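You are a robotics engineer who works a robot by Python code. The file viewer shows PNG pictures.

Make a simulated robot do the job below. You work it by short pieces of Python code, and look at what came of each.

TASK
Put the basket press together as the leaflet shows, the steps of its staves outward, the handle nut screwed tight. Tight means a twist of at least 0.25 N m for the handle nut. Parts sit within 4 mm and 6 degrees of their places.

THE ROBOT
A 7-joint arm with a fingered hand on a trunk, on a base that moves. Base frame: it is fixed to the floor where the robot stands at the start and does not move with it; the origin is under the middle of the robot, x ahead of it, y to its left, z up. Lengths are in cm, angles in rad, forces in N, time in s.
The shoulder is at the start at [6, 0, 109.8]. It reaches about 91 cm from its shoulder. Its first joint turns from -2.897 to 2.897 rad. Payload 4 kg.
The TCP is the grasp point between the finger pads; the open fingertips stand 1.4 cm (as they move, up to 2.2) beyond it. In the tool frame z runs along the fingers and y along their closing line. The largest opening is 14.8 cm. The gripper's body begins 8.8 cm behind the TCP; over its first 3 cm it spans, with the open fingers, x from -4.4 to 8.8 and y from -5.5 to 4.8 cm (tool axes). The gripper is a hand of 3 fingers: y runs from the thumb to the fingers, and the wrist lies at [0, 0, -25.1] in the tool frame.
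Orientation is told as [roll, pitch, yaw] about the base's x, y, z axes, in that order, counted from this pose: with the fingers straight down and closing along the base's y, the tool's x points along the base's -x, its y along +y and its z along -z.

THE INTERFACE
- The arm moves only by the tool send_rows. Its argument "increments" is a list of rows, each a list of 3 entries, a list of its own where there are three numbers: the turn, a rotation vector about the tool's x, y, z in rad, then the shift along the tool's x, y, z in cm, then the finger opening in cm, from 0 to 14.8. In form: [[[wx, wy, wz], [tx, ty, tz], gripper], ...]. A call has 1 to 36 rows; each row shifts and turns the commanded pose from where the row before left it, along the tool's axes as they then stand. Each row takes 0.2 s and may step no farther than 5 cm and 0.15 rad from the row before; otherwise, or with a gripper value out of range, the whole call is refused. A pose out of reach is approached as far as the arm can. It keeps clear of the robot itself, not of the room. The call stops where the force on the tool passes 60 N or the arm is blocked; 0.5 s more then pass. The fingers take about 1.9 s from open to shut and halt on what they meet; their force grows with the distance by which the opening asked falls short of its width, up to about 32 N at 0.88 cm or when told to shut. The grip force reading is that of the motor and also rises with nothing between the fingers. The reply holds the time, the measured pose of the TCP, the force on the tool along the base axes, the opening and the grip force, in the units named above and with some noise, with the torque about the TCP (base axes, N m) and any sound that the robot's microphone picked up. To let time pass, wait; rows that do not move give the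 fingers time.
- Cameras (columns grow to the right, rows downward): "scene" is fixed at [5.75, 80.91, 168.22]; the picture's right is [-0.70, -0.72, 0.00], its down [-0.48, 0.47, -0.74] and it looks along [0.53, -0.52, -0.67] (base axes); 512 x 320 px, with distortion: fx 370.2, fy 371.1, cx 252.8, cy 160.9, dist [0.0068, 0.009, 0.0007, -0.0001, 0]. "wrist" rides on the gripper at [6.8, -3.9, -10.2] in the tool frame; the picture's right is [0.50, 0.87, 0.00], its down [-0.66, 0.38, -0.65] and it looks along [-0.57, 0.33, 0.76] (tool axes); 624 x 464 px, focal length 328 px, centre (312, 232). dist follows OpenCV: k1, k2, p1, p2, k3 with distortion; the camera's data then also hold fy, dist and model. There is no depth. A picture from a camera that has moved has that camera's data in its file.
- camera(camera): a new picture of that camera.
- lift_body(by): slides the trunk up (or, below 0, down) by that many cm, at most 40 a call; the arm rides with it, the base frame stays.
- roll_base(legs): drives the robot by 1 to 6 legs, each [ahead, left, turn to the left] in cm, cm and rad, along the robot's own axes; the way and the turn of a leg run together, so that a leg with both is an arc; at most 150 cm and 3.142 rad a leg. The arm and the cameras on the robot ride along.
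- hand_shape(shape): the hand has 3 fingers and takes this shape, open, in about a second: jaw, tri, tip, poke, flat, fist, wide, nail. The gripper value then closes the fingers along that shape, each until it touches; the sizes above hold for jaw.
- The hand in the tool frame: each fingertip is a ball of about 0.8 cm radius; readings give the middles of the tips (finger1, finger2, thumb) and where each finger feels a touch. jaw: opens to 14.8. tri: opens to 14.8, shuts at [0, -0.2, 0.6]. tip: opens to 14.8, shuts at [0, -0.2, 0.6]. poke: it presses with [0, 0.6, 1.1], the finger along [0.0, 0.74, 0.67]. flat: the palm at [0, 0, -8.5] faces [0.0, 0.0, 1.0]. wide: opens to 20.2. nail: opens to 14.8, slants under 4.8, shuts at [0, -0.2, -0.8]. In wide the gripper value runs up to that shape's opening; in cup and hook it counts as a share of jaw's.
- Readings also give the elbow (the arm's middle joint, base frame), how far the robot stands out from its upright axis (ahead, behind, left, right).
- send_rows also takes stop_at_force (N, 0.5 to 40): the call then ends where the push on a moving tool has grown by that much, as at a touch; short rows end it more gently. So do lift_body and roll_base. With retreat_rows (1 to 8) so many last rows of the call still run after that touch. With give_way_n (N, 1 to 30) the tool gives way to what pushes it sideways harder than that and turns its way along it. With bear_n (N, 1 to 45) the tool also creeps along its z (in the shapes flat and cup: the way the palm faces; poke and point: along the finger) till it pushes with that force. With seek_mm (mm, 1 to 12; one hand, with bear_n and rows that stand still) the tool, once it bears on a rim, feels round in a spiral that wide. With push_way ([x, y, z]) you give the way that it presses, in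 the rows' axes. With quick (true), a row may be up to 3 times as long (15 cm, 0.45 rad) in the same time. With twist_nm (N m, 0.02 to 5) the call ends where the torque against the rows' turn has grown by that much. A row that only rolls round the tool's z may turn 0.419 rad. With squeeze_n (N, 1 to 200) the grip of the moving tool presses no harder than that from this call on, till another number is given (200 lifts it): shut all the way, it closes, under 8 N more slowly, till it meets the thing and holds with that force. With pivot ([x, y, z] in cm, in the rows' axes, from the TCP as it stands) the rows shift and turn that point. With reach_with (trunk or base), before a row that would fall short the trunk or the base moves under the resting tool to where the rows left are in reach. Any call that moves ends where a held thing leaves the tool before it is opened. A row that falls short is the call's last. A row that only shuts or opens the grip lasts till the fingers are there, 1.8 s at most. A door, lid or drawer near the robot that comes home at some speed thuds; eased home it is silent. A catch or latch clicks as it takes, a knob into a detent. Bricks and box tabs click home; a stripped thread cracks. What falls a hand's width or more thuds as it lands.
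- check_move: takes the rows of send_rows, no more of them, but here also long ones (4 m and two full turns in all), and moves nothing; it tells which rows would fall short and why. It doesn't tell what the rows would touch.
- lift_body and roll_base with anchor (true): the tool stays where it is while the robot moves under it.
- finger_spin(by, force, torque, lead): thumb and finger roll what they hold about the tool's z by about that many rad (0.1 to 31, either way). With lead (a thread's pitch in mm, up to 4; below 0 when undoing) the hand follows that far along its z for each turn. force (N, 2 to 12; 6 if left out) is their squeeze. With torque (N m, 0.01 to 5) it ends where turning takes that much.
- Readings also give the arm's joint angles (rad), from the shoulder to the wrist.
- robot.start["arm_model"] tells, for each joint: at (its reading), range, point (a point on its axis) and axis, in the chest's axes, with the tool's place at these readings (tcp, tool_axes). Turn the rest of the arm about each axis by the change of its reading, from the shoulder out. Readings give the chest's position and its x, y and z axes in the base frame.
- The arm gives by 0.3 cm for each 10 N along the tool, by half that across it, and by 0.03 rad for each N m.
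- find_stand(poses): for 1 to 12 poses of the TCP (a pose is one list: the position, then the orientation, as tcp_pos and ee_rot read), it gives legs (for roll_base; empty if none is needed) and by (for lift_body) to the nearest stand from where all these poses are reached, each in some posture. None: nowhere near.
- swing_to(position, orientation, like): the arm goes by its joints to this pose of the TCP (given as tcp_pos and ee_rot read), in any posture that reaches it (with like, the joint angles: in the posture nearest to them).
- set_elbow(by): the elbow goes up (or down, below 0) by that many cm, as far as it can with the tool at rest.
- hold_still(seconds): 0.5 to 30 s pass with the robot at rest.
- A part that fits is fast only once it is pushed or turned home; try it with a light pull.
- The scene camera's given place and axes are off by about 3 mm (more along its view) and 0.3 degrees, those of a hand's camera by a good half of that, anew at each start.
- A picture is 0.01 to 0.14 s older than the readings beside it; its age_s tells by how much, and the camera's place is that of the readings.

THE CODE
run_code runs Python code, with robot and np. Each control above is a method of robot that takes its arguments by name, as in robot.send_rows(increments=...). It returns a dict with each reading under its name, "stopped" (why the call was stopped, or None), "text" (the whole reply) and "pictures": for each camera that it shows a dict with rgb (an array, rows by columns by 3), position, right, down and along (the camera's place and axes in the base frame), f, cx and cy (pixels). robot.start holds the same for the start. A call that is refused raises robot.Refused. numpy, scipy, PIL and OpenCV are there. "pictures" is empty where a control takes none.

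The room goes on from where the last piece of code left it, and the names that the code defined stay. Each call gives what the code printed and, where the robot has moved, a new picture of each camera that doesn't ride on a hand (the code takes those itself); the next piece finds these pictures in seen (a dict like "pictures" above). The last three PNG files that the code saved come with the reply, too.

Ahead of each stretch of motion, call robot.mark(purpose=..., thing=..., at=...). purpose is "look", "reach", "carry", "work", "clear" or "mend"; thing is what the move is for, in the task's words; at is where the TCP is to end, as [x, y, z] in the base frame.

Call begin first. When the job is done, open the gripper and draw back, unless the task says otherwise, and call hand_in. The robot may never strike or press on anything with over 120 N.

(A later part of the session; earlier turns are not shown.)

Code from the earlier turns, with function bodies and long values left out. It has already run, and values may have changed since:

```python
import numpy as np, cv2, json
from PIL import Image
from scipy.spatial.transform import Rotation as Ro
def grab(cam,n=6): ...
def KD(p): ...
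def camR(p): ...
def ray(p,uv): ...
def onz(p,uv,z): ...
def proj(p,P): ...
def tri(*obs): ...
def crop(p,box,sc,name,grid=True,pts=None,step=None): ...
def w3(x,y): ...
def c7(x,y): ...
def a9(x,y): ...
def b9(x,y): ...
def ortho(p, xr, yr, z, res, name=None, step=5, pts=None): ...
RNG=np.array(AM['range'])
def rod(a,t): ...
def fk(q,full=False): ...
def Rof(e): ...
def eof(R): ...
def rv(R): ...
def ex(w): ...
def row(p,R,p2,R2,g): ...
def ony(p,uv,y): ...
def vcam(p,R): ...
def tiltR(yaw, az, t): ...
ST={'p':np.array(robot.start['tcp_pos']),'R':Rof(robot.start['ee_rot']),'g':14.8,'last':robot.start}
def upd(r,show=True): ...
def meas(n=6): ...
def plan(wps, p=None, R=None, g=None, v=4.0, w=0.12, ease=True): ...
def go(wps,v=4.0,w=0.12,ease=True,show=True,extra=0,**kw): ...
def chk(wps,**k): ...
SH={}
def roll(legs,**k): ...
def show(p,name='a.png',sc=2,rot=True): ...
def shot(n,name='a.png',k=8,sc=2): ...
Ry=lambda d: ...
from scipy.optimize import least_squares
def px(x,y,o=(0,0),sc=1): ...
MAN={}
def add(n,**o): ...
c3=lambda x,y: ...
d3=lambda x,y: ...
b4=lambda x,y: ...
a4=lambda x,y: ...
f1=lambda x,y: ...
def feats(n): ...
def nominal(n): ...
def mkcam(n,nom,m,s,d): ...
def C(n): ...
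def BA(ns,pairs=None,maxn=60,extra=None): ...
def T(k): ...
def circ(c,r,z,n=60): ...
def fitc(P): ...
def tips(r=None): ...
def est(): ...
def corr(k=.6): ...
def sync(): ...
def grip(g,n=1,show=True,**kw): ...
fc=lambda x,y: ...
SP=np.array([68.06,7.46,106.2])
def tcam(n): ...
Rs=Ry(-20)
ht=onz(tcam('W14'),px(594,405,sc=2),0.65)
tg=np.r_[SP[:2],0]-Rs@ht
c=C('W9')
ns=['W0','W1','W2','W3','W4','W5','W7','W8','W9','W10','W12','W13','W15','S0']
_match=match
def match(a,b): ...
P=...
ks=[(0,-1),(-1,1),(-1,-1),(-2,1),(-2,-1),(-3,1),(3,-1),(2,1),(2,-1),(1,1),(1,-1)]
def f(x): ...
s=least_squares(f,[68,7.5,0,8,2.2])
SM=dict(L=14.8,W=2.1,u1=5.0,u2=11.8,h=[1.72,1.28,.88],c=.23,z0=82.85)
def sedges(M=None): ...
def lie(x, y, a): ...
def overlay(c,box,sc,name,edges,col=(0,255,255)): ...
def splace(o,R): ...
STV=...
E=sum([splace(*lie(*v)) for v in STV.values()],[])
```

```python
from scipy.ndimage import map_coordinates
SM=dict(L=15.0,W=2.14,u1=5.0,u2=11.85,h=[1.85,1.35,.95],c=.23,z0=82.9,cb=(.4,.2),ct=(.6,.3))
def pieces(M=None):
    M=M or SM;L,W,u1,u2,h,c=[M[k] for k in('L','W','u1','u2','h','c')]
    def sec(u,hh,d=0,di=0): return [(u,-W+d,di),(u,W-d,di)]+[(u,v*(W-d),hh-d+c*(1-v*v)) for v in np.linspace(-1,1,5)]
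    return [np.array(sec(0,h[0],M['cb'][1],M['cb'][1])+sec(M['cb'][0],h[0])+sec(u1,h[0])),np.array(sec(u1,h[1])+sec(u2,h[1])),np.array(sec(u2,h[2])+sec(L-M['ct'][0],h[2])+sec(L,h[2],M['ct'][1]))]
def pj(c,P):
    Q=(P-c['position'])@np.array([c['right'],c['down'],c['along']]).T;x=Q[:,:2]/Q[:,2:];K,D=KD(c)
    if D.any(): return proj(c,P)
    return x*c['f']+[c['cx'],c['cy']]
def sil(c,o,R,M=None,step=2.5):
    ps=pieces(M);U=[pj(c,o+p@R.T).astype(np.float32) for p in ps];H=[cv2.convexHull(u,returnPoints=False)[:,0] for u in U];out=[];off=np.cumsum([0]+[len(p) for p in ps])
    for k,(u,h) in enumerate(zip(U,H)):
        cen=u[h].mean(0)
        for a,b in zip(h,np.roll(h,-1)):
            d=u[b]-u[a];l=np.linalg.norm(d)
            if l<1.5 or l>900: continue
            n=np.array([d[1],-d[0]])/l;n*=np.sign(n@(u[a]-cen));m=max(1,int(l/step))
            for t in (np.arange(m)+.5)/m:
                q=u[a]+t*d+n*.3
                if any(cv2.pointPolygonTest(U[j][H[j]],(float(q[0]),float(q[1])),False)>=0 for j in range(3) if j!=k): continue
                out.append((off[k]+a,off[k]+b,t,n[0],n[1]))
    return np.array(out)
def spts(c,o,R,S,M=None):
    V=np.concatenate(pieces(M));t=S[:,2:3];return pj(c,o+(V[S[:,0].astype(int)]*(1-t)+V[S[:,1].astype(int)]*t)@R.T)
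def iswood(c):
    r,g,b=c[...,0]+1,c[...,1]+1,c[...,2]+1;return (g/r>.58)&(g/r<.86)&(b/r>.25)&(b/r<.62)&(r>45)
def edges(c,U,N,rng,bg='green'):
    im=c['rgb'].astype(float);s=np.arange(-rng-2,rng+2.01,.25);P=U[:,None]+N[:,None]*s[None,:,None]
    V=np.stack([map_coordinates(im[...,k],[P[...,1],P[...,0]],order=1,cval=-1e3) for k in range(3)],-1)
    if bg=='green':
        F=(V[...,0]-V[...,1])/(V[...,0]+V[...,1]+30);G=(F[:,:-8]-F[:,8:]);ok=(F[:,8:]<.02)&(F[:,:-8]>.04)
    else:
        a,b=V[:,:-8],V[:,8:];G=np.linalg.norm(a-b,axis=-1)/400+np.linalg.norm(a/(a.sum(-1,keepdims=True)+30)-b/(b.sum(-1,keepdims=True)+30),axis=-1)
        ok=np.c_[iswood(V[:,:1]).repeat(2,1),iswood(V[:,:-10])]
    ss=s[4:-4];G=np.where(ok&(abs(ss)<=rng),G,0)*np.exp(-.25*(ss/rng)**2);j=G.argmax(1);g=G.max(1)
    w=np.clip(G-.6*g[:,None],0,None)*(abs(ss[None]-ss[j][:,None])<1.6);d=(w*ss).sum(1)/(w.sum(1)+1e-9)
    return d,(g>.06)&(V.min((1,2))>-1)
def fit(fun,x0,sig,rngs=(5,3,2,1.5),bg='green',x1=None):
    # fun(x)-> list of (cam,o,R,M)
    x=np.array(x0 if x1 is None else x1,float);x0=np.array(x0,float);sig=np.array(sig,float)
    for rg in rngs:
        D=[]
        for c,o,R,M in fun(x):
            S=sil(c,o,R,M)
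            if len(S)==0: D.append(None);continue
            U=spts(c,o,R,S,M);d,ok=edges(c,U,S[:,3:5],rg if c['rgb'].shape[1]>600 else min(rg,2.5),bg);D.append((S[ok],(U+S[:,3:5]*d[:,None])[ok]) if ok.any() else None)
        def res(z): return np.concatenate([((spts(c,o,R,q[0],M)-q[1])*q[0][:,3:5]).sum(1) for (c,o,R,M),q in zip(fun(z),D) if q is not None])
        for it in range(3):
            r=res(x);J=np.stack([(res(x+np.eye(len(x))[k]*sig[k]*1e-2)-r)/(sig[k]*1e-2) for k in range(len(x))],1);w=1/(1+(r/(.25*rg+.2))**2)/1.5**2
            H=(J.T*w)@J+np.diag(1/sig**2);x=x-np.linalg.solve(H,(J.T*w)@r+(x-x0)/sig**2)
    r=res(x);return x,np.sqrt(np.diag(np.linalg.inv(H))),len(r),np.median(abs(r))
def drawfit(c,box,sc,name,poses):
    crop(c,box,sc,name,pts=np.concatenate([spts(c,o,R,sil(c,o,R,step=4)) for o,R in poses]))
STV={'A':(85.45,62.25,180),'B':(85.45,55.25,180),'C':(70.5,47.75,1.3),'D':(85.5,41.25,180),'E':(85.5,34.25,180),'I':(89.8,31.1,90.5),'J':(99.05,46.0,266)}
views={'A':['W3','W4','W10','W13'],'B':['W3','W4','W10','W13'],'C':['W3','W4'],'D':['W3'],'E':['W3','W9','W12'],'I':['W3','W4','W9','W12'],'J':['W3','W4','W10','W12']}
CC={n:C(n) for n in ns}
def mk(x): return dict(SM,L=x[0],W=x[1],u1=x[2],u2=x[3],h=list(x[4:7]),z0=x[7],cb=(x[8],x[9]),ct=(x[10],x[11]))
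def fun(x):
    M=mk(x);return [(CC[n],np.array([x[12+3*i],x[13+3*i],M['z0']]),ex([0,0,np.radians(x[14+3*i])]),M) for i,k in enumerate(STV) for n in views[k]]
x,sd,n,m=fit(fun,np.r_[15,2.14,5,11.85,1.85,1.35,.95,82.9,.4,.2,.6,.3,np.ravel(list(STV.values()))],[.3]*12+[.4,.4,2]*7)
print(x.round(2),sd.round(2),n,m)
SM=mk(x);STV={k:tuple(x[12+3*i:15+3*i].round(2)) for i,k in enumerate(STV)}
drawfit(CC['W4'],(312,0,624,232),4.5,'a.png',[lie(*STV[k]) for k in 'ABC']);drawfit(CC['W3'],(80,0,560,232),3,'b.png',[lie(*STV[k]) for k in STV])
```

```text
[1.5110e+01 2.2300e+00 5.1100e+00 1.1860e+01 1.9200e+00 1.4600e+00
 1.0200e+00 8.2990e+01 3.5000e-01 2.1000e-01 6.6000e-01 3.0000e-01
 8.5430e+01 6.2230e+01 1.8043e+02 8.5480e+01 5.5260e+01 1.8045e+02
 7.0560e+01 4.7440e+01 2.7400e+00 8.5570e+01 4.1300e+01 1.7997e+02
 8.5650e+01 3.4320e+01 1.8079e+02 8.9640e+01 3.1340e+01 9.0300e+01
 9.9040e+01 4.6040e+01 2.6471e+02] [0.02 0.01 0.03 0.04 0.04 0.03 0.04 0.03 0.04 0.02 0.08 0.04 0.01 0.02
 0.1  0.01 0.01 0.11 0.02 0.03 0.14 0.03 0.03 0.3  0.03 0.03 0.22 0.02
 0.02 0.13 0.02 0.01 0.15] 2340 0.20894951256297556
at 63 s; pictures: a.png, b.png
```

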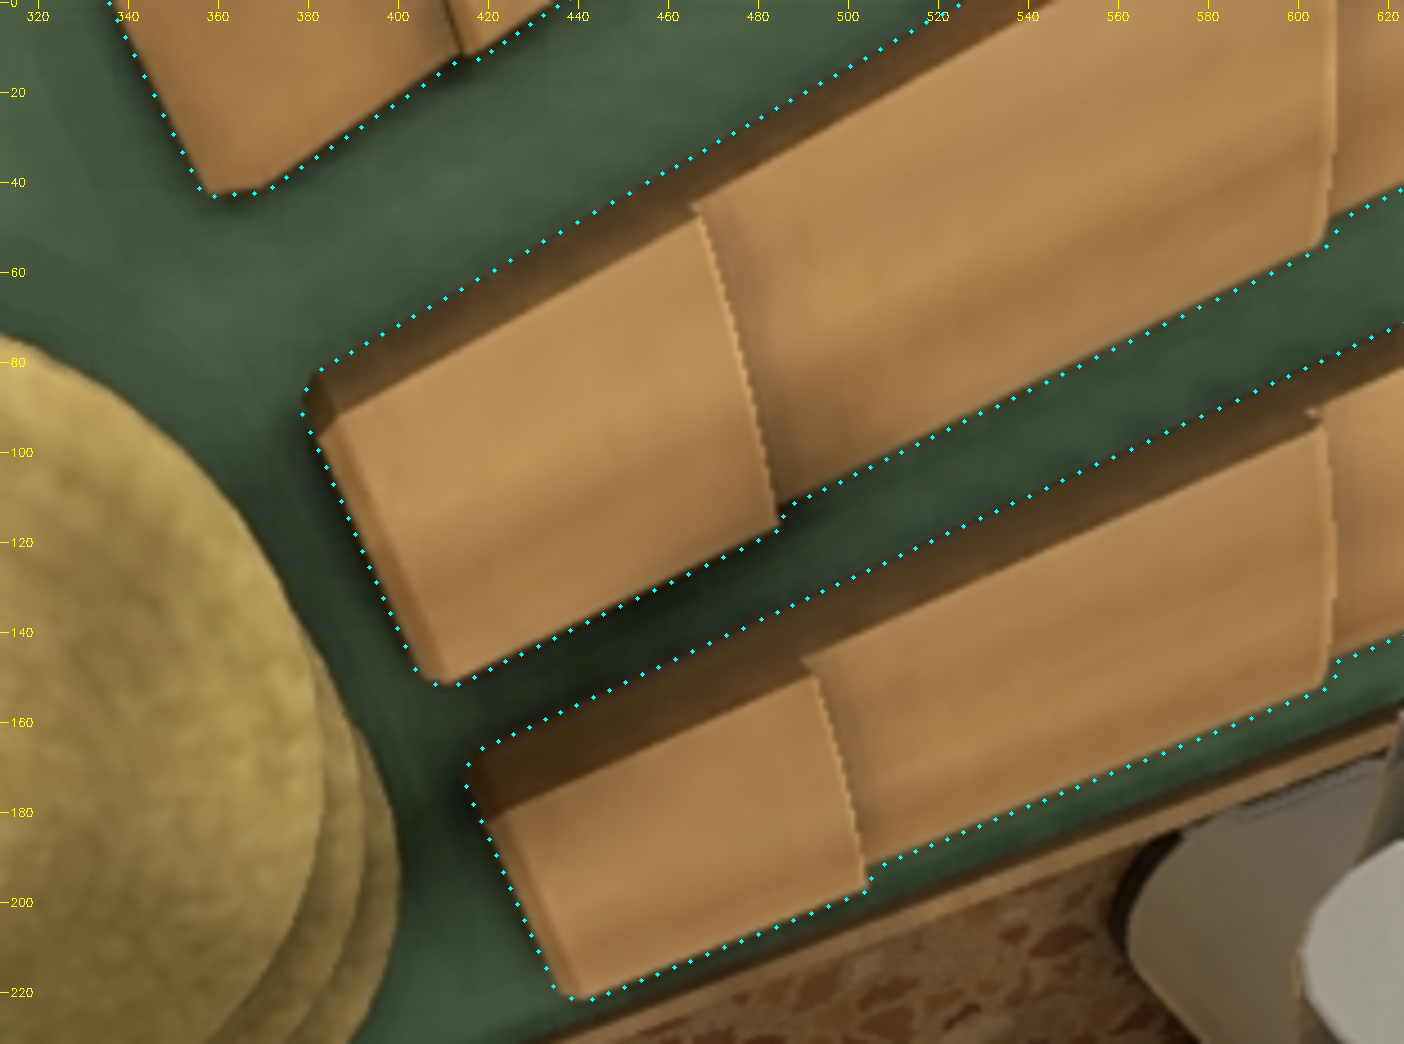

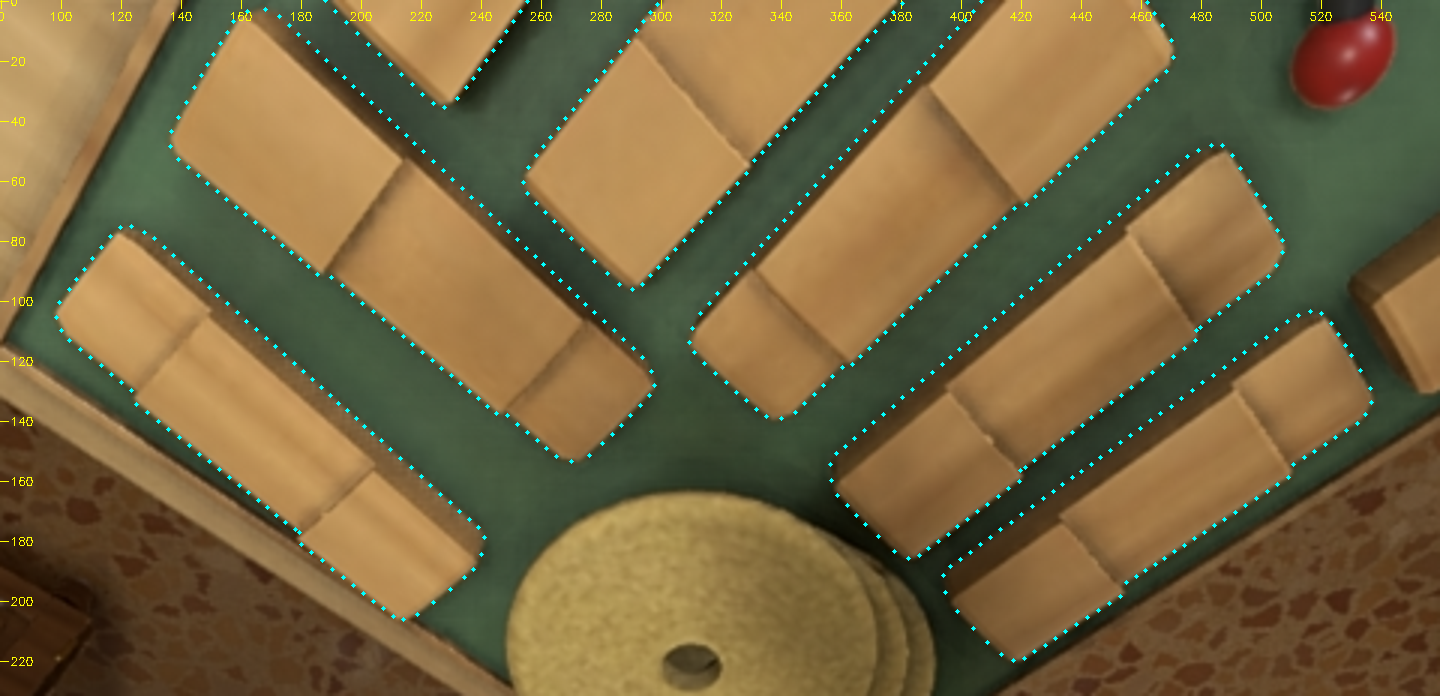

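```python
np.set_printoptions(suppress=True,linewidth=160)
SM=dict(L=15.0,W=2.17,u1=5.05,u2=11.8,h=[1.82,1.38,.95],c=.23,z0=83.0,cb=(.35,.2),ct=(.6,.3))
_edges=edges
def edges(c,U,N,rng,bg='green'):
    d,ok=_edges(c,U,N,rng,bg);return d-(.55 if bg=='green' else .2),ok
STV.update(F=(70.0,62.25,180),G=(70.0,34.25,180),H=(57.3,52.0,270));views.update(F=['S0','W3'],G=['S0','W9','W12'],H=['S0'])
for k in STV:
    x,sd,n,m=fit(lambda x:[(CC[v],*lie(*x),None) for v in views[k]],STV[k],[.4,.4,2]);STV[k]=tuple(map(float,x.round(2)));print(k,STV[k],sd.round(2),n,round(m,2))
drawfit(CC['S0'],(90,130,280,300),7,'a.png',[lie(*STV[k]) for k in STV])
PC=np.array([67.99,7.55]);PHI0=-0.85;ZS=89.4;ZB=87.0
def sock(k,z=ZB,rad=8.1):
    a=np.radians(36*k+PHI0);n=np.array([np.cos(a),np.sin(a),0]);e=np.array([0,0,1.]);return np.r_[PC,z]+rad*n,np.c_[e,np.cross(n,e),n]
PP=np.array([0,1.65,.8])
def relR(t):  # tool axes in stave axes (u,v,w)
    t=np.radians(t);z=np.array([-np.sin(t),0,-np.cos(t)]);y=np.array([np.cos(t),0,-np.sin(t)]);return np.c_[np.cross(y,z),y,z]
def hand(o,Rs_,t,u=11.3,w=.85):
    R=Rs_@relR(t);return o+Rs_@[u,0,w]-R@PP,R
# analytic-ish IK over the elbow swivel
def ik(p,R,q0,chest,it=60,w0=1e-3):
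    q=np.array(q0,float);pc=np.array(p)-chest
    for i in range(it):
        a,Ra,ax,pt=fk(q,True);e=np.r_[(pc-a)/25,rv(R@Ra.T)]
        J=np.r_[np.cross(ax,a-pt).T/25,ax.T]
        if np.linalg.norm(e)<1e-4: break
        dq=J.T@np.linalg.solve(J@J.T+1e-3*np.eye(6),e);q=q+dq*min(1,.4/np.abs(dq).max())
    q=(q+np.pi)%(2*np.pi)-np.pi
    return q,np.linalg.norm(e)
def marg(q): return np.minimum(q-RNG[:,0],RNG[:,1]-q)
def postures(p,R,chest,sw=(-90,-60,-40,-20,0,20,40,60,90)):
    Wp=np.array(p)-25.07*R[:,2]-chest-[6,0,0];d=np.linalg.norm(Wp);a,b=33.88,32.55;out=[]
    if d>a+b-.05: return out
    u=Wp/d;up=np.array([0,0,1.])-u*u[2];up/=np.linalg.norm(up);sd=np.cross(up,u);l=(a*a-b*b+d*d)/(2*d);h=np.sqrt(max(a*a-l*l,0))
    q4=np.pi-np.arccos((a*a+b*b-d*d)/(2*a*b))+2*np.arctan(3.65/33)
    for s in sw:
        e=np.cos(np.radians(s))*up+np.sin(np.radians(s))*sd;E=l*u+h*e;n=np.cross(e,u);n/=np.linalg.norm(n)  # n: elbow axis
        z1=ex(-n*np.arctan(3.65/33.68))@E/a;R3=np.c_[np.cross(n,z1),n,z1]
        e1=Ro.from_matrix(R3).as_euler('ZYZ');R4=R3@ex([0,q4,0]);R7=R4.T@R@np.array([[0,-1,0],[1,0,0],[0,0,1.]]).T
        e2=Ro.from_matrix(R7).as_euler('ZYZ')
        for f in (0,1):
            w=e2 if not f else np.array([e2[0]+np.pi,-e2[1],e2[2]+np.pi])
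            q=np.r_[-e1[0],e1[1],e1[2],q4,w];q=(q+np.pi)%(2*np.pi)-np.pi
            out.append((s,f,q))
    return out
ch=np.array([21.23,50.23,109.8])
p,R=hand(*lie(*STV['B']),50)
for s,f,q in postures(p,R,ch): print(s,f,q.round(2),marg(q).min().round(2),np.linalg.norm(fk(q)[0]+ch-p).round(2))
```

```text
A (85.4, 62.22, 180.34) [0.01 0.01 0.1 ] 567 0.33
B (85.46, 55.33, 180.68) [0.01 0.01 0.09] 500 0.27
C (70.64, 47.45, 2.83) [0.02 0.02 0.14] 199 0.12
D (85.54, 41.3, 179.8) [0.03 0.03 0.3 ] 97 0.31
E (85.62, 34.36, 180.87) [0.03 0.03 0.2 ] 244 0.16
I (89.65, 31.4, 90.21) [0.02 0.01 0.13] 377 0.22
J (99.01, 46.02, 264.98) [0.01 0.01 0.14] 335 0.24
F (69.37, 62.21, 180.66) [0.03 0.04 0.4 ] 139 0.19
G (69.64, 34.16, 180.48) [0.05 0.04 0.37] 157 0.11
H (56.78, 51.88, 270.08) [0.14 0.15 0.96] 45 0.15
-90 0 [ 1.02  1.68  1.32  2.44 -2.71  1.41 -1.6 ] 0.13 0.04
-90 1 [ 1.02  1.68  1.32  2.44  0.43 -1.41  1.54] 0.13 0.03
-60 0 [ 0.85  1.22  1.09  2.44 -2.68  1.19 -1.13] 0.13 0.04
-60 1 [ 0.85  1.22  1.09  2.44  0.47 -1.19  2.01] 0.13 0.03
-40 0 [ 0.65  0.96  0.86  2.44 -2.72  1.04 -0.8 ] 0.13 0.03
-40 1 [ 0.65  0.96  0.86  2.44  0.43 -1.04  2.34] 0.13 0.03
-20 0 [ 0.31  0.75  0.5   2.44 -2.82  0.92 -0.43] 0.04 0.03
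-20 1 [ 0.31  0.75  0.5   2.44  0.32 -0.92  2.71] 0.13 0.03
0 0 [-0.17  0.67  0.    2.44 -2.98  0.84 -0.01] -0.12 0.03
0 1 [-0.17  0.67  0.    2.44  0.16 -0.84  3.13] -0.13 0.03
20 0 [-0.65  0.75 -0.5   2.44  3.1   0.82  0.44] -0.24 0.03
20 1 [-0.65  0.75 -0.5   2.44 -0.04 -0.82 -2.7 ] 0.13 0.02
40 0 [-0.98  0.96 -0.86  2.44  2.91  0.86  0.89] -0.05 0.03
40 1 [-0.98  0.96 -0.86  2.44 -0.23 -0.86 -2.25] 0.13 0.02
60 0 [-1.18  1.22 -1.09  2.44  2.77  0.96  1.29] 0.09 0.04
60 1 [-1.18  1.22 -1.09  2.44 -0.37 -0.96 -1.85] 0.13 0.02
90 0 [-1.36  1.68 -1.32  2.44  2.68  1.17  1.81] 0.13 0.04
90 1 [-1.36  1.68 -1.32  2.44 -0.47 -1.17 -1.33] 0.13 0.03
at 63 s; pictures: a.png
```

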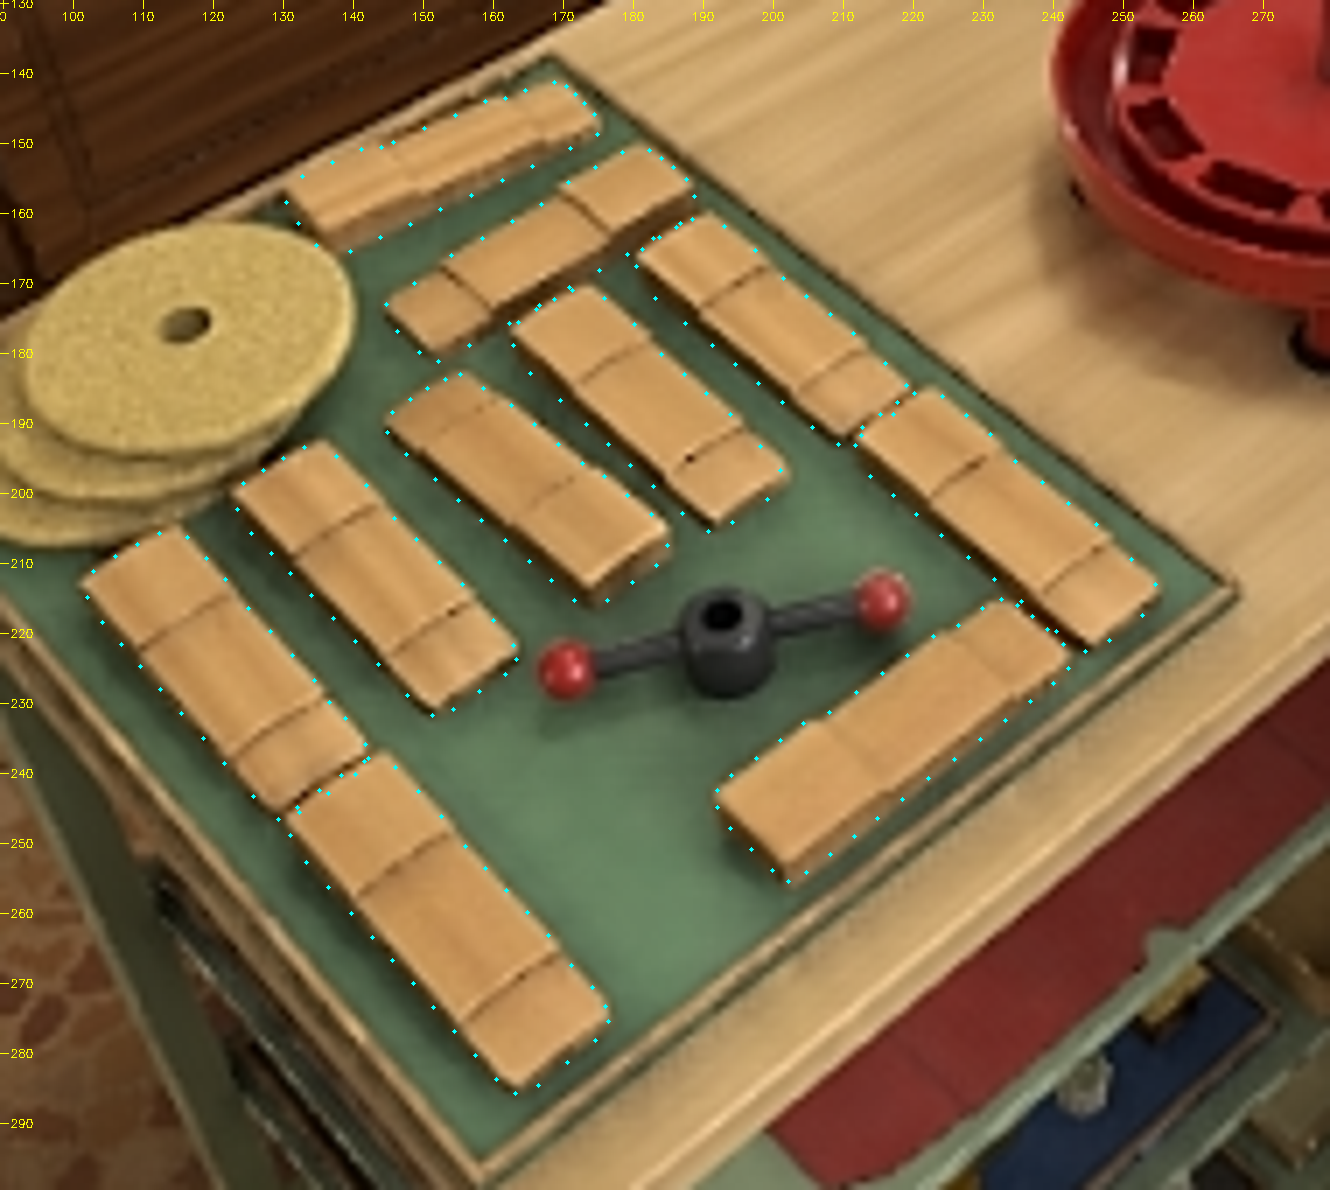

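```python
def best(p,R,ch,sw=(-40,-20,0,20,40)):
    b=None
    for s,f,q in postures(p,R,ch,sw):
        if f: continue
        m=min(marg(q).min(),abs(q[5])-.25)-abs(s)/400
        if b is None or m>b[0]: b=(m,s,q)
    return b
for t in (55,):
  for ch in ([21.2,50.2,109.8],[21.2,50.2,114],[21.2,35,114],[21.2,20,114],[21.2,8,114],[21.2,-3,114]):
    ch=np.array(ch);print(t,ch)
    print('  ',' '.join('%s:%s'%(k,'-' if b is None else '%.2f/%d/%.1f'%(b[0],b[1],b[2][6])) for k in STV for b in [best(*hand(*lie(*STV[k]),t),ch)]))
    print('  ',' '.join('%d:%s'%(k,'-' if b is None else '%.2f/%d/%.1f'%(b[0],b[1],b[2][6])) for k in range(-4,6) for b in [best(*hand(*sock(k,90.2),t),ch)]))
ortho(CC['W3'],(80,104),(27,50),83.5,40,'a.png',step=2);ortho(CC['W12'],(56,104),(26,42),83.5,25,'b.png',step=2);ortho(CC['S0'],(48,76),(26,70),83.5,25,'c.png',step=2);
```

```text
55 [ 21.2  50.2 109.8]
   A:0.13/0/-0.0 B:-0.08/-40/-0.7 C:- D:0.06/20/0.4 E:0.24/0/0.0 I:0.62/20/-1.1 J:- F:-0.23/0/0.3 G:-0.13/0/-0.3 H:0.62/0/0.3
   -4:0.55/-20/-1.8 -3:- -2:- -1:- 0:- 1:- 2:0.87/0/1.9 3:0.45/-20/1.7 4:0.27/40/-1.5 5:0.71/20/-1.9
55 [ 21.2  50.2 114. ]
   A:0.11/0/0.0 B:-0.13/0/0.0 C:- D:0.01/0/-0.0 E:0.27/0/-0.0 I:0.57/0/-1.0 J:- F:-0.15/0/0.4 G:-0.06/0/-0.4 H:0.66/0/0.2
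   -4:0.63/-20/-1.9 -3:- -2:- -1:- 0:- 1:- 2:0.80/0/1.9 3:0.41/-20/1.9 4:0.22/40/-1.6 5:0.67/20/-2.0
55 [ 21.2  35.  114. ]
   A:0.51/0/-0.2 B:0.35/0/-0.0 C:- D:-0.06/0/0.0 E:-0.23/0/-0.0 I:- J:- F:0.21/0/0.1 G:-0.26/0/-0.1 H:0.34/0/0.0
   -4:0.78/0/-2.2 -3:0.42/-20/-2.2 -2:- -1:- 0:- 1:0.31/0/2.4 2:0.81/0/2.2 3:0.29/0/2.0 4:-0.07/-20/1.8 5:0.22/0/-2.0
55 [ 21.2  20.  114. ]
   A:0.72/-20/-0.7 B:0.69/-20/-0.5 C:- D:0.39/0/-0.0 E:0.17/0/0.0 I:- J:- F:0.66/0/-0.4 G:-0.11/0/0.4 H:0.23/0/-0.1
   -4:0.30/0/-2.2 -3:0.81/-20/-2.1 -2:0.33/0/-2.6 -1:- 0:- 1:0.28/0/2.6 2:0.76/20/2.1 3:0.35/0/2.2 4:-0.16/-20/2.1 5:-0.20/20/-2.1
55 [ 21.2   8.  114. ]
   A:0.66/-20/-1.1 B:0.71/-20/-0.8 C:- D:0.64/-20/-0.5 E:0.49/0/-0.1 I:- J:- F:0.76/-20/-0.8 G:0.19/0/0.1 H:0.31/0/-0.0
   -4:0.02/0/-2.2 -3:0.55/0/-2.3 -2:0.58/-20/-2.3 -1:0.17/0/-2.8 0:- 1:0.17/0/2.8 2:0.57/20/2.3 3:0.56/0/2.3 4:0.02/0/2.2 5:-0.32/-20/1.8
55 [ 21.2  -3.  114. ]
   A:- B:0.55/0/-1.3 C:- D:0.72/-20/-0.7 E:0.73/-20/-0.6 I:- J:- F:- G:0.53/0/-0.2 H:0.50/0/0.2
   -4:-0.17/20/-2.2 -3:0.35/0/-2.2 -2:0.76/-20/-2.1 -1:0.29/0/-2.6 0:- 1:- 2:0.35/0/2.6 3:0.80/20/2.1 4:0.27/0/2.2 5:-0.22/-20/2.1
at 63 s; pictures: a.png, b.png, c.png
```

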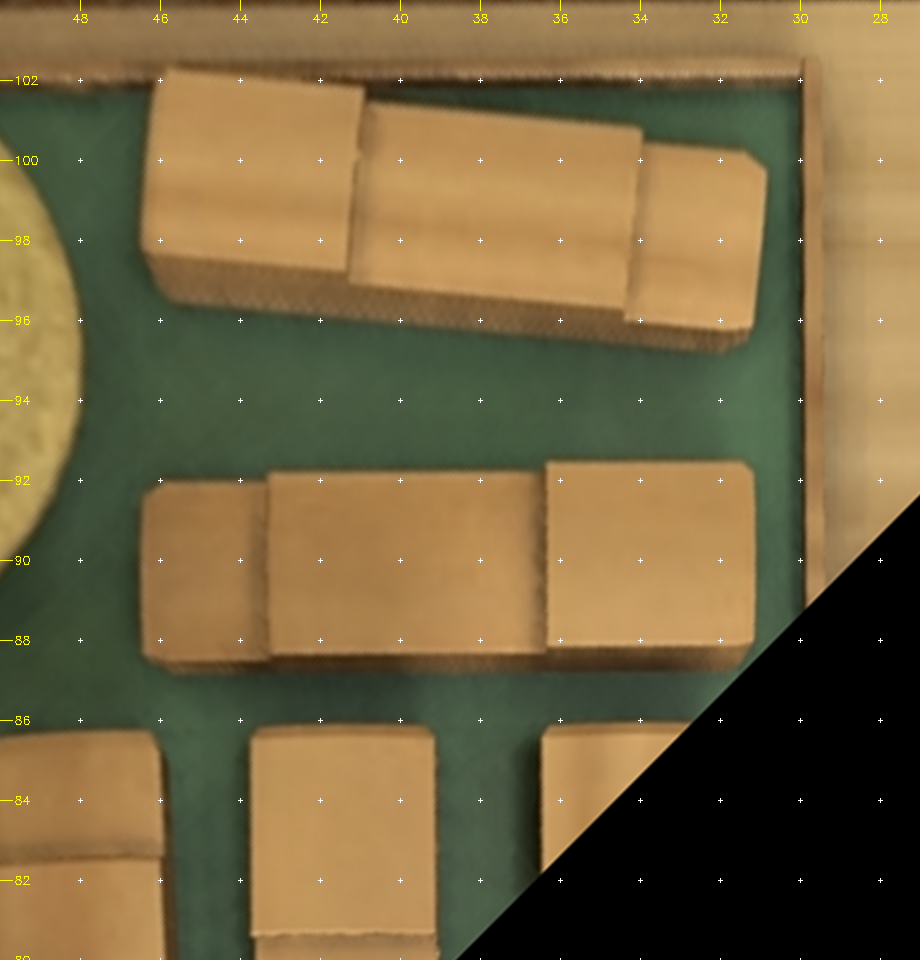

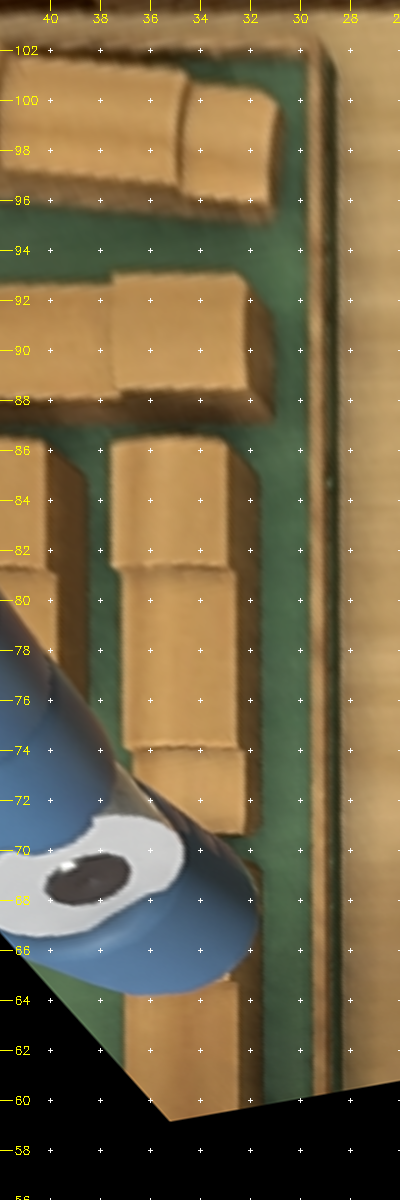

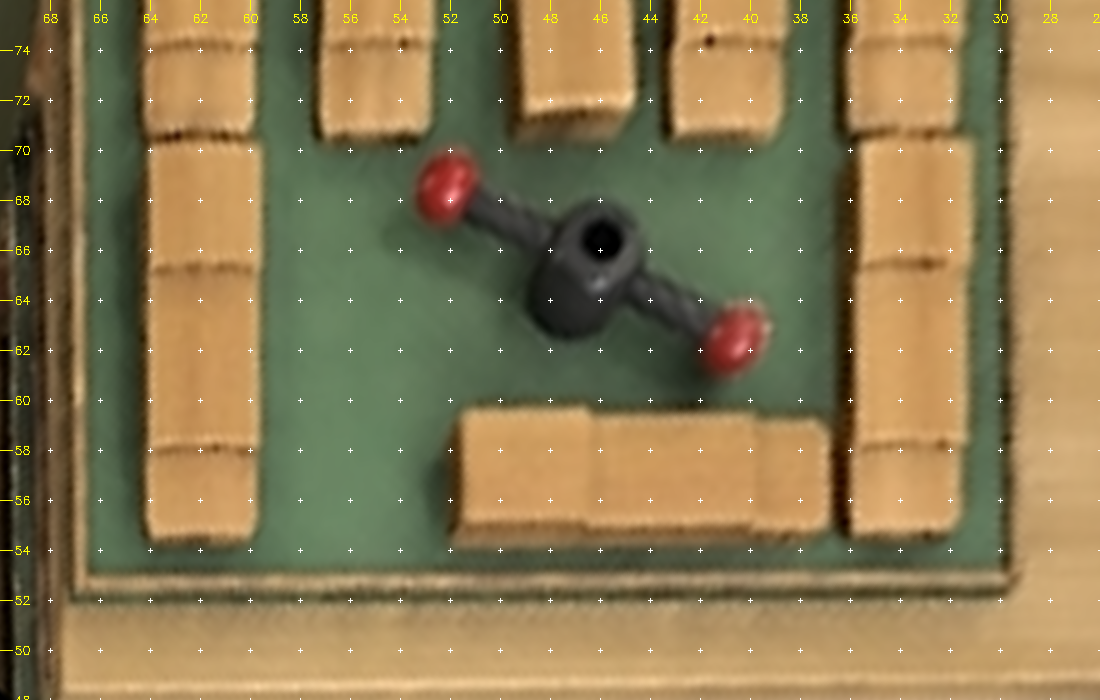

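```python
SM['z0']=83.0
o,Rv=lie(*STV['I']);p1,Rp=hand(o,Rv,55,u=11.4)
pre=p1+[0.1,2.0,3.2]
w=[([68,8,108.5],Rs,9),([74,19,108],tiltR(-12,-90,12),7),([85,38,97],tiltR(0,-90,42),6.2),(pre,Rp,6.2)]
print(p1,eof(Rp));chk(w)
```

```text
[89.60928377 42.5088459  85.66046202] [-0.95993109  0.          0.00366519]
15 every row is in reach
fingertips at the last pose, as now bent (base frame): [[83.5, 46.0, 85.6], [95.7, 46.0, 85.6], [89.7, 39.9, 94.3]]
at 63 s; pictures: scene
```

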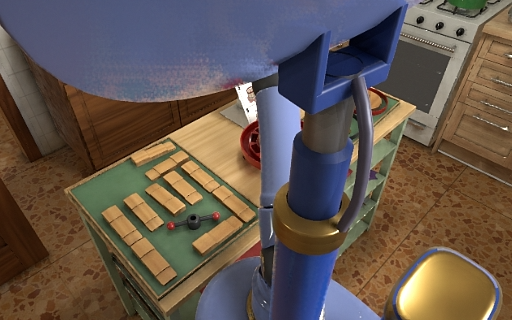

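```python
robot.mark(purpose='reach',thing='stave',at=list(p1.round(1)))
w=[([68,8,109],Rs,11),([74,19,109],tiltR(-12,-90,12),7),([85,38,97],tiltR(0,-90,42),6.1),(pre,Rp,6.1)]
go(w);corr();print(tips())
shot('W16',None)
x,sd,n,m=fit(lambda x:[(C('W16'),*lie(*x),None)],STV['I'],[.3,.3,1]);print(x,sd,n,m)
drawfit(C('W16'),(0,0,624,464),2,'a.png',[lie(*x)])
```

```text
time_s: 66.8 | tcp_pos: [89.64, 44.57, 88.58] | ee_rot: [-0.957, 0.0, -0.003] | contact_force: [0.0, 0.7, -0.1] | ft_torque: [0.02, 0.01, 0.0] | gripper_width: 6.21 | grip_force: 0.1 | fingertips: [[3.35, 1.87, 0.63], [-3.32, 1.93, 0.64], [0.03, -3.88, 0.6]] | joint angles: [-0.405, 1.379, -0.524, 0.695, -0.419, 1.379, -1.206] | joints allow a turn about the tool's z of: [4.538, -1.92] | chest position: [21.23, 50.28, 109.79]
[[86.29 45.14 86.69]
 [92.96 45.15 86.63]
 [89.6  41.84 91.41]]
[89.61280775 31.34157775 90.6498877 ] [0.01898529 0.01395734 0.1290409 ] 178 0.2636943846483791
at 67 s; pictures: scene, a.png
```

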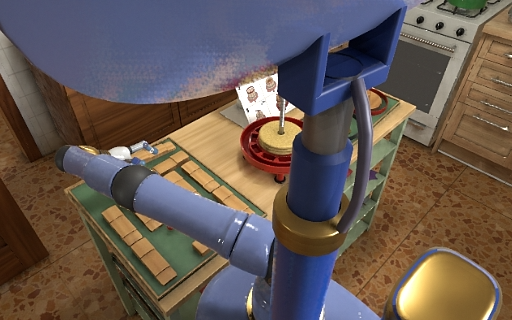

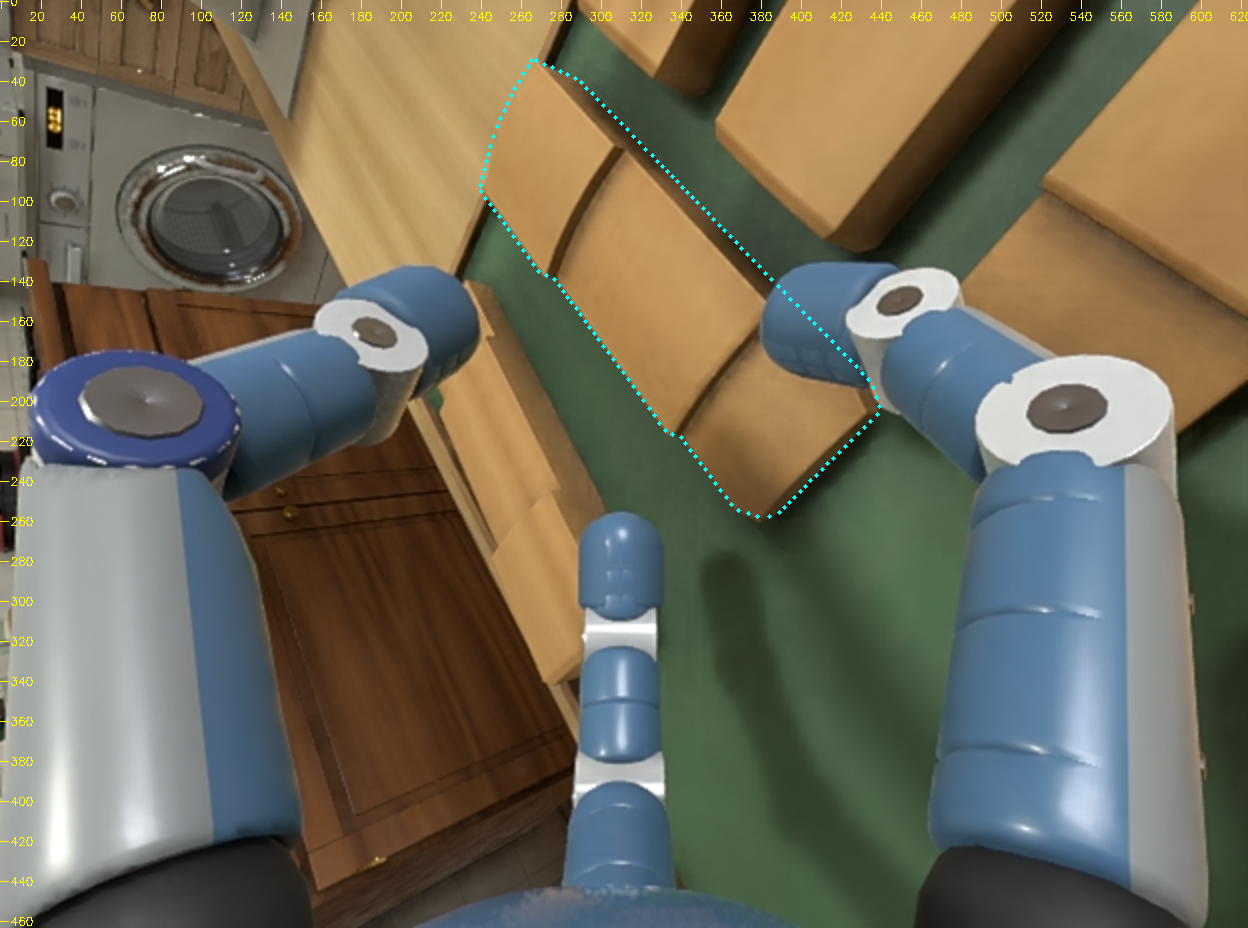

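```python
tc=tcam('W16');d1=np.array([np.cos(np.pi/6),.5,0]);n1=np.array([.5,-np.cos(np.pi/6),0])
def onplane(uv,off):
    o_,d=ray(tc,uv);X=o_+d*(off-o_@n1)/(d@n1);return np.array([X@d1,X[2]]).round(2)
for nm,uv,off in (('dist',(899,300),.72),('dist e',(950,280),.72),('dist e2',(848,322),.72),('mid',(1067,408),.95),('mid e',(1171,420),.95),('mid e2',(977,425),.95),('base',(1060,850),1.1),('tip',(762,322),0),('tip2',(835,263),0),('b e',(1205,900),0)):
    print(nm,onplane(px(*uv,sc=2),off))
# width of finger 2 at its tip
o_,d=ray(tc,px(579,570,sc=2));o2,d2=ray(tc,px(663,570,sc=2));D=np.linalg.norm(np.array([-3.32,1.93,.64])-o_);print(np.linalg.norm(d-d2)*D)
print(proj(tc,ST['last']['fingertips'])*2)
```

```text
dist [ 5.25 -1.22]
dist e [ 5.96 -1.3 ]
dist e2 [ 4.49 -1.19]
mid [ 5.95 -4.69]
mid e [ 6.56 -5.29]
mid e2 [ 5.16 -4.46]
base [ 4.13 -8.56]
tip [3.18 1.15]
tip2 [4.83 1.97]
b e [ 4.89 -8.68]
1.9992932152556186
[[797.68576641 316.5303771 ]
 [618.63254537 534.23379075]
 [432.80912841 316.29619404]]
at 67 s; pictures: none, as the robot has not moved
```

```python
STV['I']=(89.62,31.36,90.5)
def hand(o,Rs_,t,u=13.3,w=.8,g=5.5):
    R=Rs_@relR(t);return o+Rs_@[u,0,w]-R@np.array([0,(g/2+.8)/2,.63]),R
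o,Rv=lie(*STV['I'])
pa,Rp=hand(o,Rv,42,w=2.2,g=6.1);pb,_=hand(o,Rv,42,w=1.15,g=5.9);pc,_=hand(o,Rv,42,w=.65)
chk([(pa,Rp,6.1),(pb,Rp,5.9),(pc,Rp,5.5)])
go([(pa,Rp,6.1),(pb,Rp,5.9),(pc,Rp,5.5)],v=.6,w=.08,stop_at_force=3);print(tips())
shot('W17',None);drawfit(C('W17'),(0,0,624,464),2,'a.png',[lie(*STV['I'])])
```

```text
4 every row is in reach
fingertips at the last pose, as now bent (base frame): [[86.0, 44.7, 83.7], [92.8, 44.8, 83.7], [89.5, 40.4, 87.6]]
time_s: 69.5 | tcp_pos: [89.57, 43.65, 85.68] | ee_rot: [-0.732, 0.003, 0.015] | contact_force: [0.9, -0.5, 2.5] | ft_torque: [0.02, 0.08, 0.03] | gripper_width: 5.51 | grip_force: 0.0 | fingertips: [[3.01, 1.7, 0.58], [-3.13, 1.68, 0.51], [-0.05, -3.51, 0.56]] | touch: [[4.38, 3.1, -0.53], -, -] | joint angles: [-0.333, 1.278, -0.424, 0.846, -0.337, 1.199, -1.265] | joints allow a turn about the tool's z of: [4.712, -1.92] | chest position: [21.23, 50.27, 109.78] | stopped in row 8: the force on the tool changed by as much as was asked; the commanded pose now lies on the row's line, as far along as the tool got
STOPPED stopped in row 8: the force on the tool changed by as much as was asked; the commanded pose now lies on the row's line, as far along as the tool got
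[[86.54 44.48 84.12]
 [92.68 44.61 84.17]
 [89.67 40.67 87.61]]
at 69 s; pictures: scene, a.png
```

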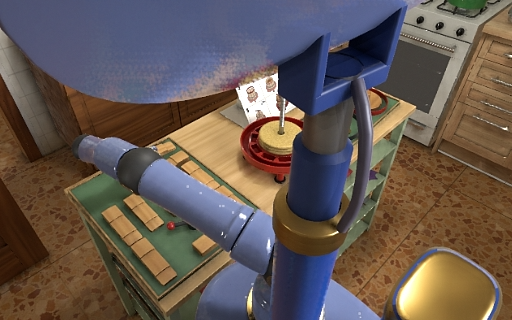

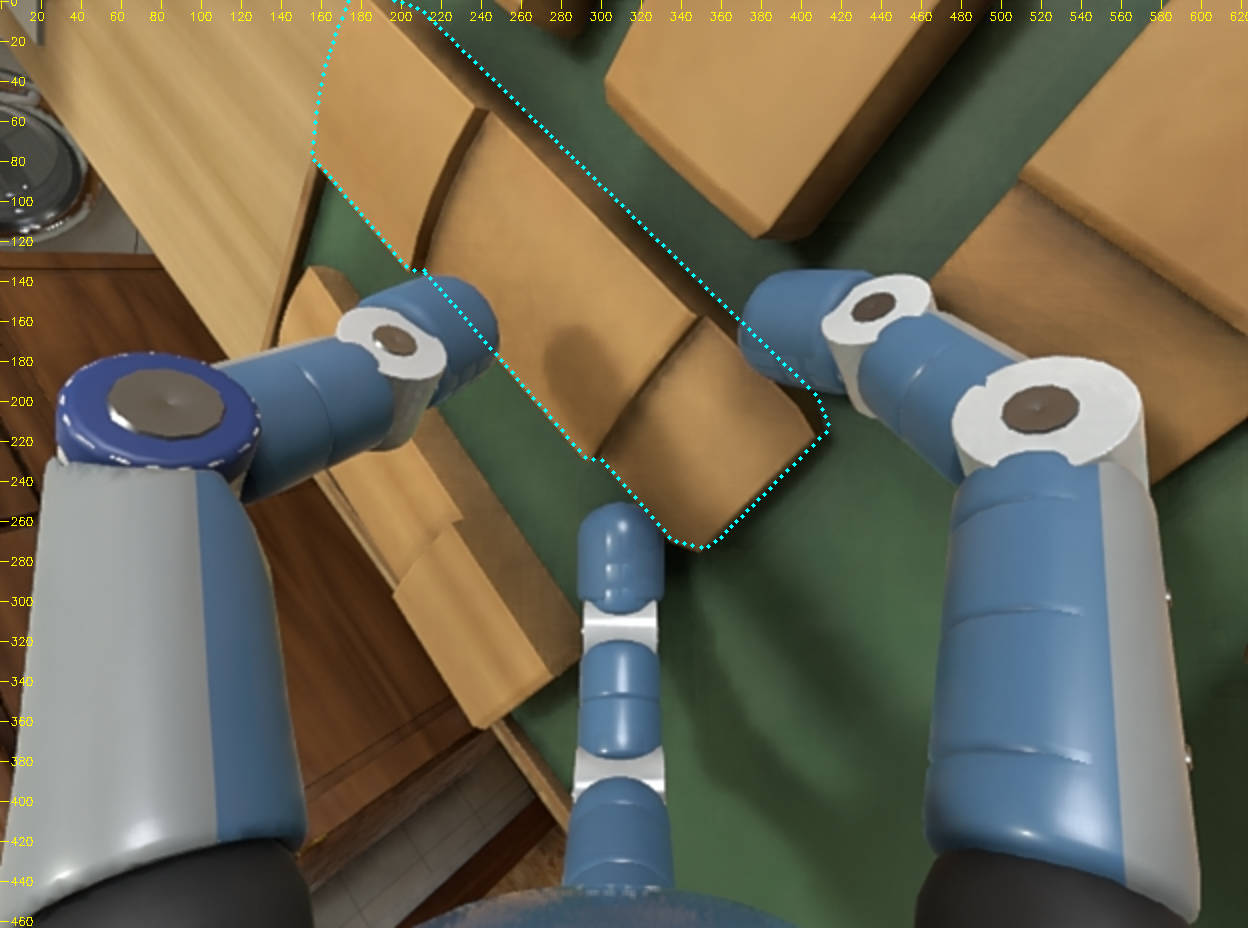

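```python
sync()
pb,Rp=hand(o,Rv,36,u=12.95,w=1.1);pc,_=hand(o,Rv,36,u=12.95,w=.6)
go([(pb,Rp,5.5),(pc,Rp,5.5)],v=.25,w=.05,stop_at_force=3);print(tips())
shot('W18',None);drawfit(C('W18'),(0,0,624,464),2,'a.png',[lie(*STV['I'])])
```

```text
time_s: 71.4 | tcp_pos: [89.32, 43.2, 85.28] | ee_rot: [-0.632, 0.001, 0.008] | contact_force: [0.0, 0.7, 1.6] | ft_torque: [0.06, 0.08, 0.0] | gripper_width: 5.64 | grip_force: 0.1 | fingertips: [[3.13, 1.83, 0.66], [-3.13, 1.73, 0.63], [-0.05, -3.51, 0.56]] | touch: [[4.54, 3.15, -0.53], -, -] | joint angles: [-0.284, 1.23, -0.377, 0.887, -0.297, 1.154, -1.309] | joints allow a turn about the tool's z of: [4.712, -1.92] | chest position: [21.23, 50.27, 109.78] | stopped in row 6: the force on the tool changed by as much as was asked; the commanded pose now lies on the row's line, as far along as the tool got
STOPPED stopped in row 6: the force on the tool changed by as much as was asked; the commanded pose now lies on the row's line, as far along as the tool got
[[86.18 44.26 83.67]
 [92.44 44.25 83.75]
 [89.4  40.04 86.9 ]]
at 71 s; pictures: scene, a.png
```

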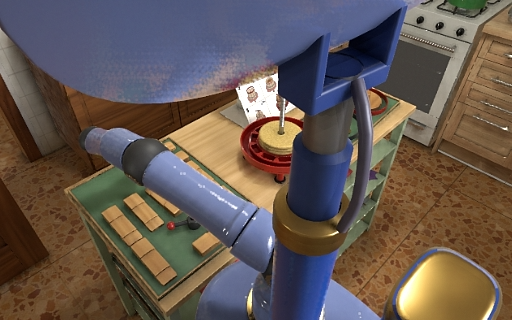

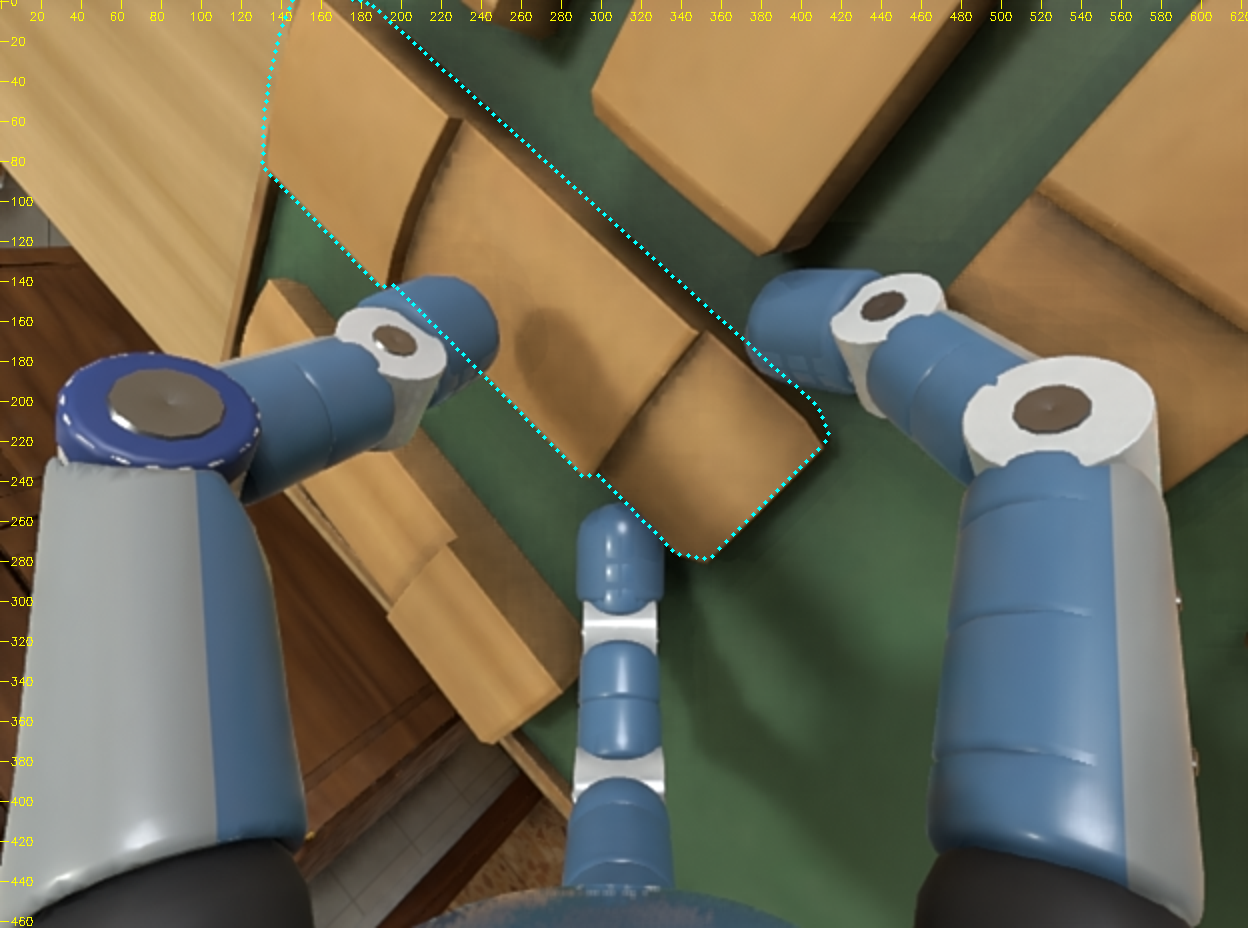

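```python
sync()
grip(3.2,squeeze_n=5);print(tips())
shot('W19',None);drawfit(C('W19'),(0,0,624,464),2,'a.png',[lie(*STV['I'])])
```

```text
time_s: 76.5 | tcp_pos: [89.27, 43.15, 85.24] | ee_rot: [-0.634, -0.001, 0.008] | contact_force: [-0.2, 0.1, -0.6] | mean force: [-0.15, 0.08, -0.28] | ft_torque: [-0.01, 0.02, -0.02] | gripper_width: 4.8 | grip_force: 5.0 | fingertips: [[2.71, 1.39, 0.61], [-2.86, 1.45, 0.56], [0.02, -2.9, 0.52]] | touch: [[2.15, 1.33, 0.55], [-2.32, 1.42, 0.6], -] | joint angles: [-0.286, 1.227, -0.379, 0.895, -0.297, 1.147, -1.306] | joints allow a turn about the tool's z of: [4.712, -1.92] | chest position: [21.24, 50.28, 109.78]
[[86.56 43.89 83.92]
 [92.12 44.01 83.93]
 [89.27 40.51 86.54]]
at 77 s; pictures: scene, a.png
```

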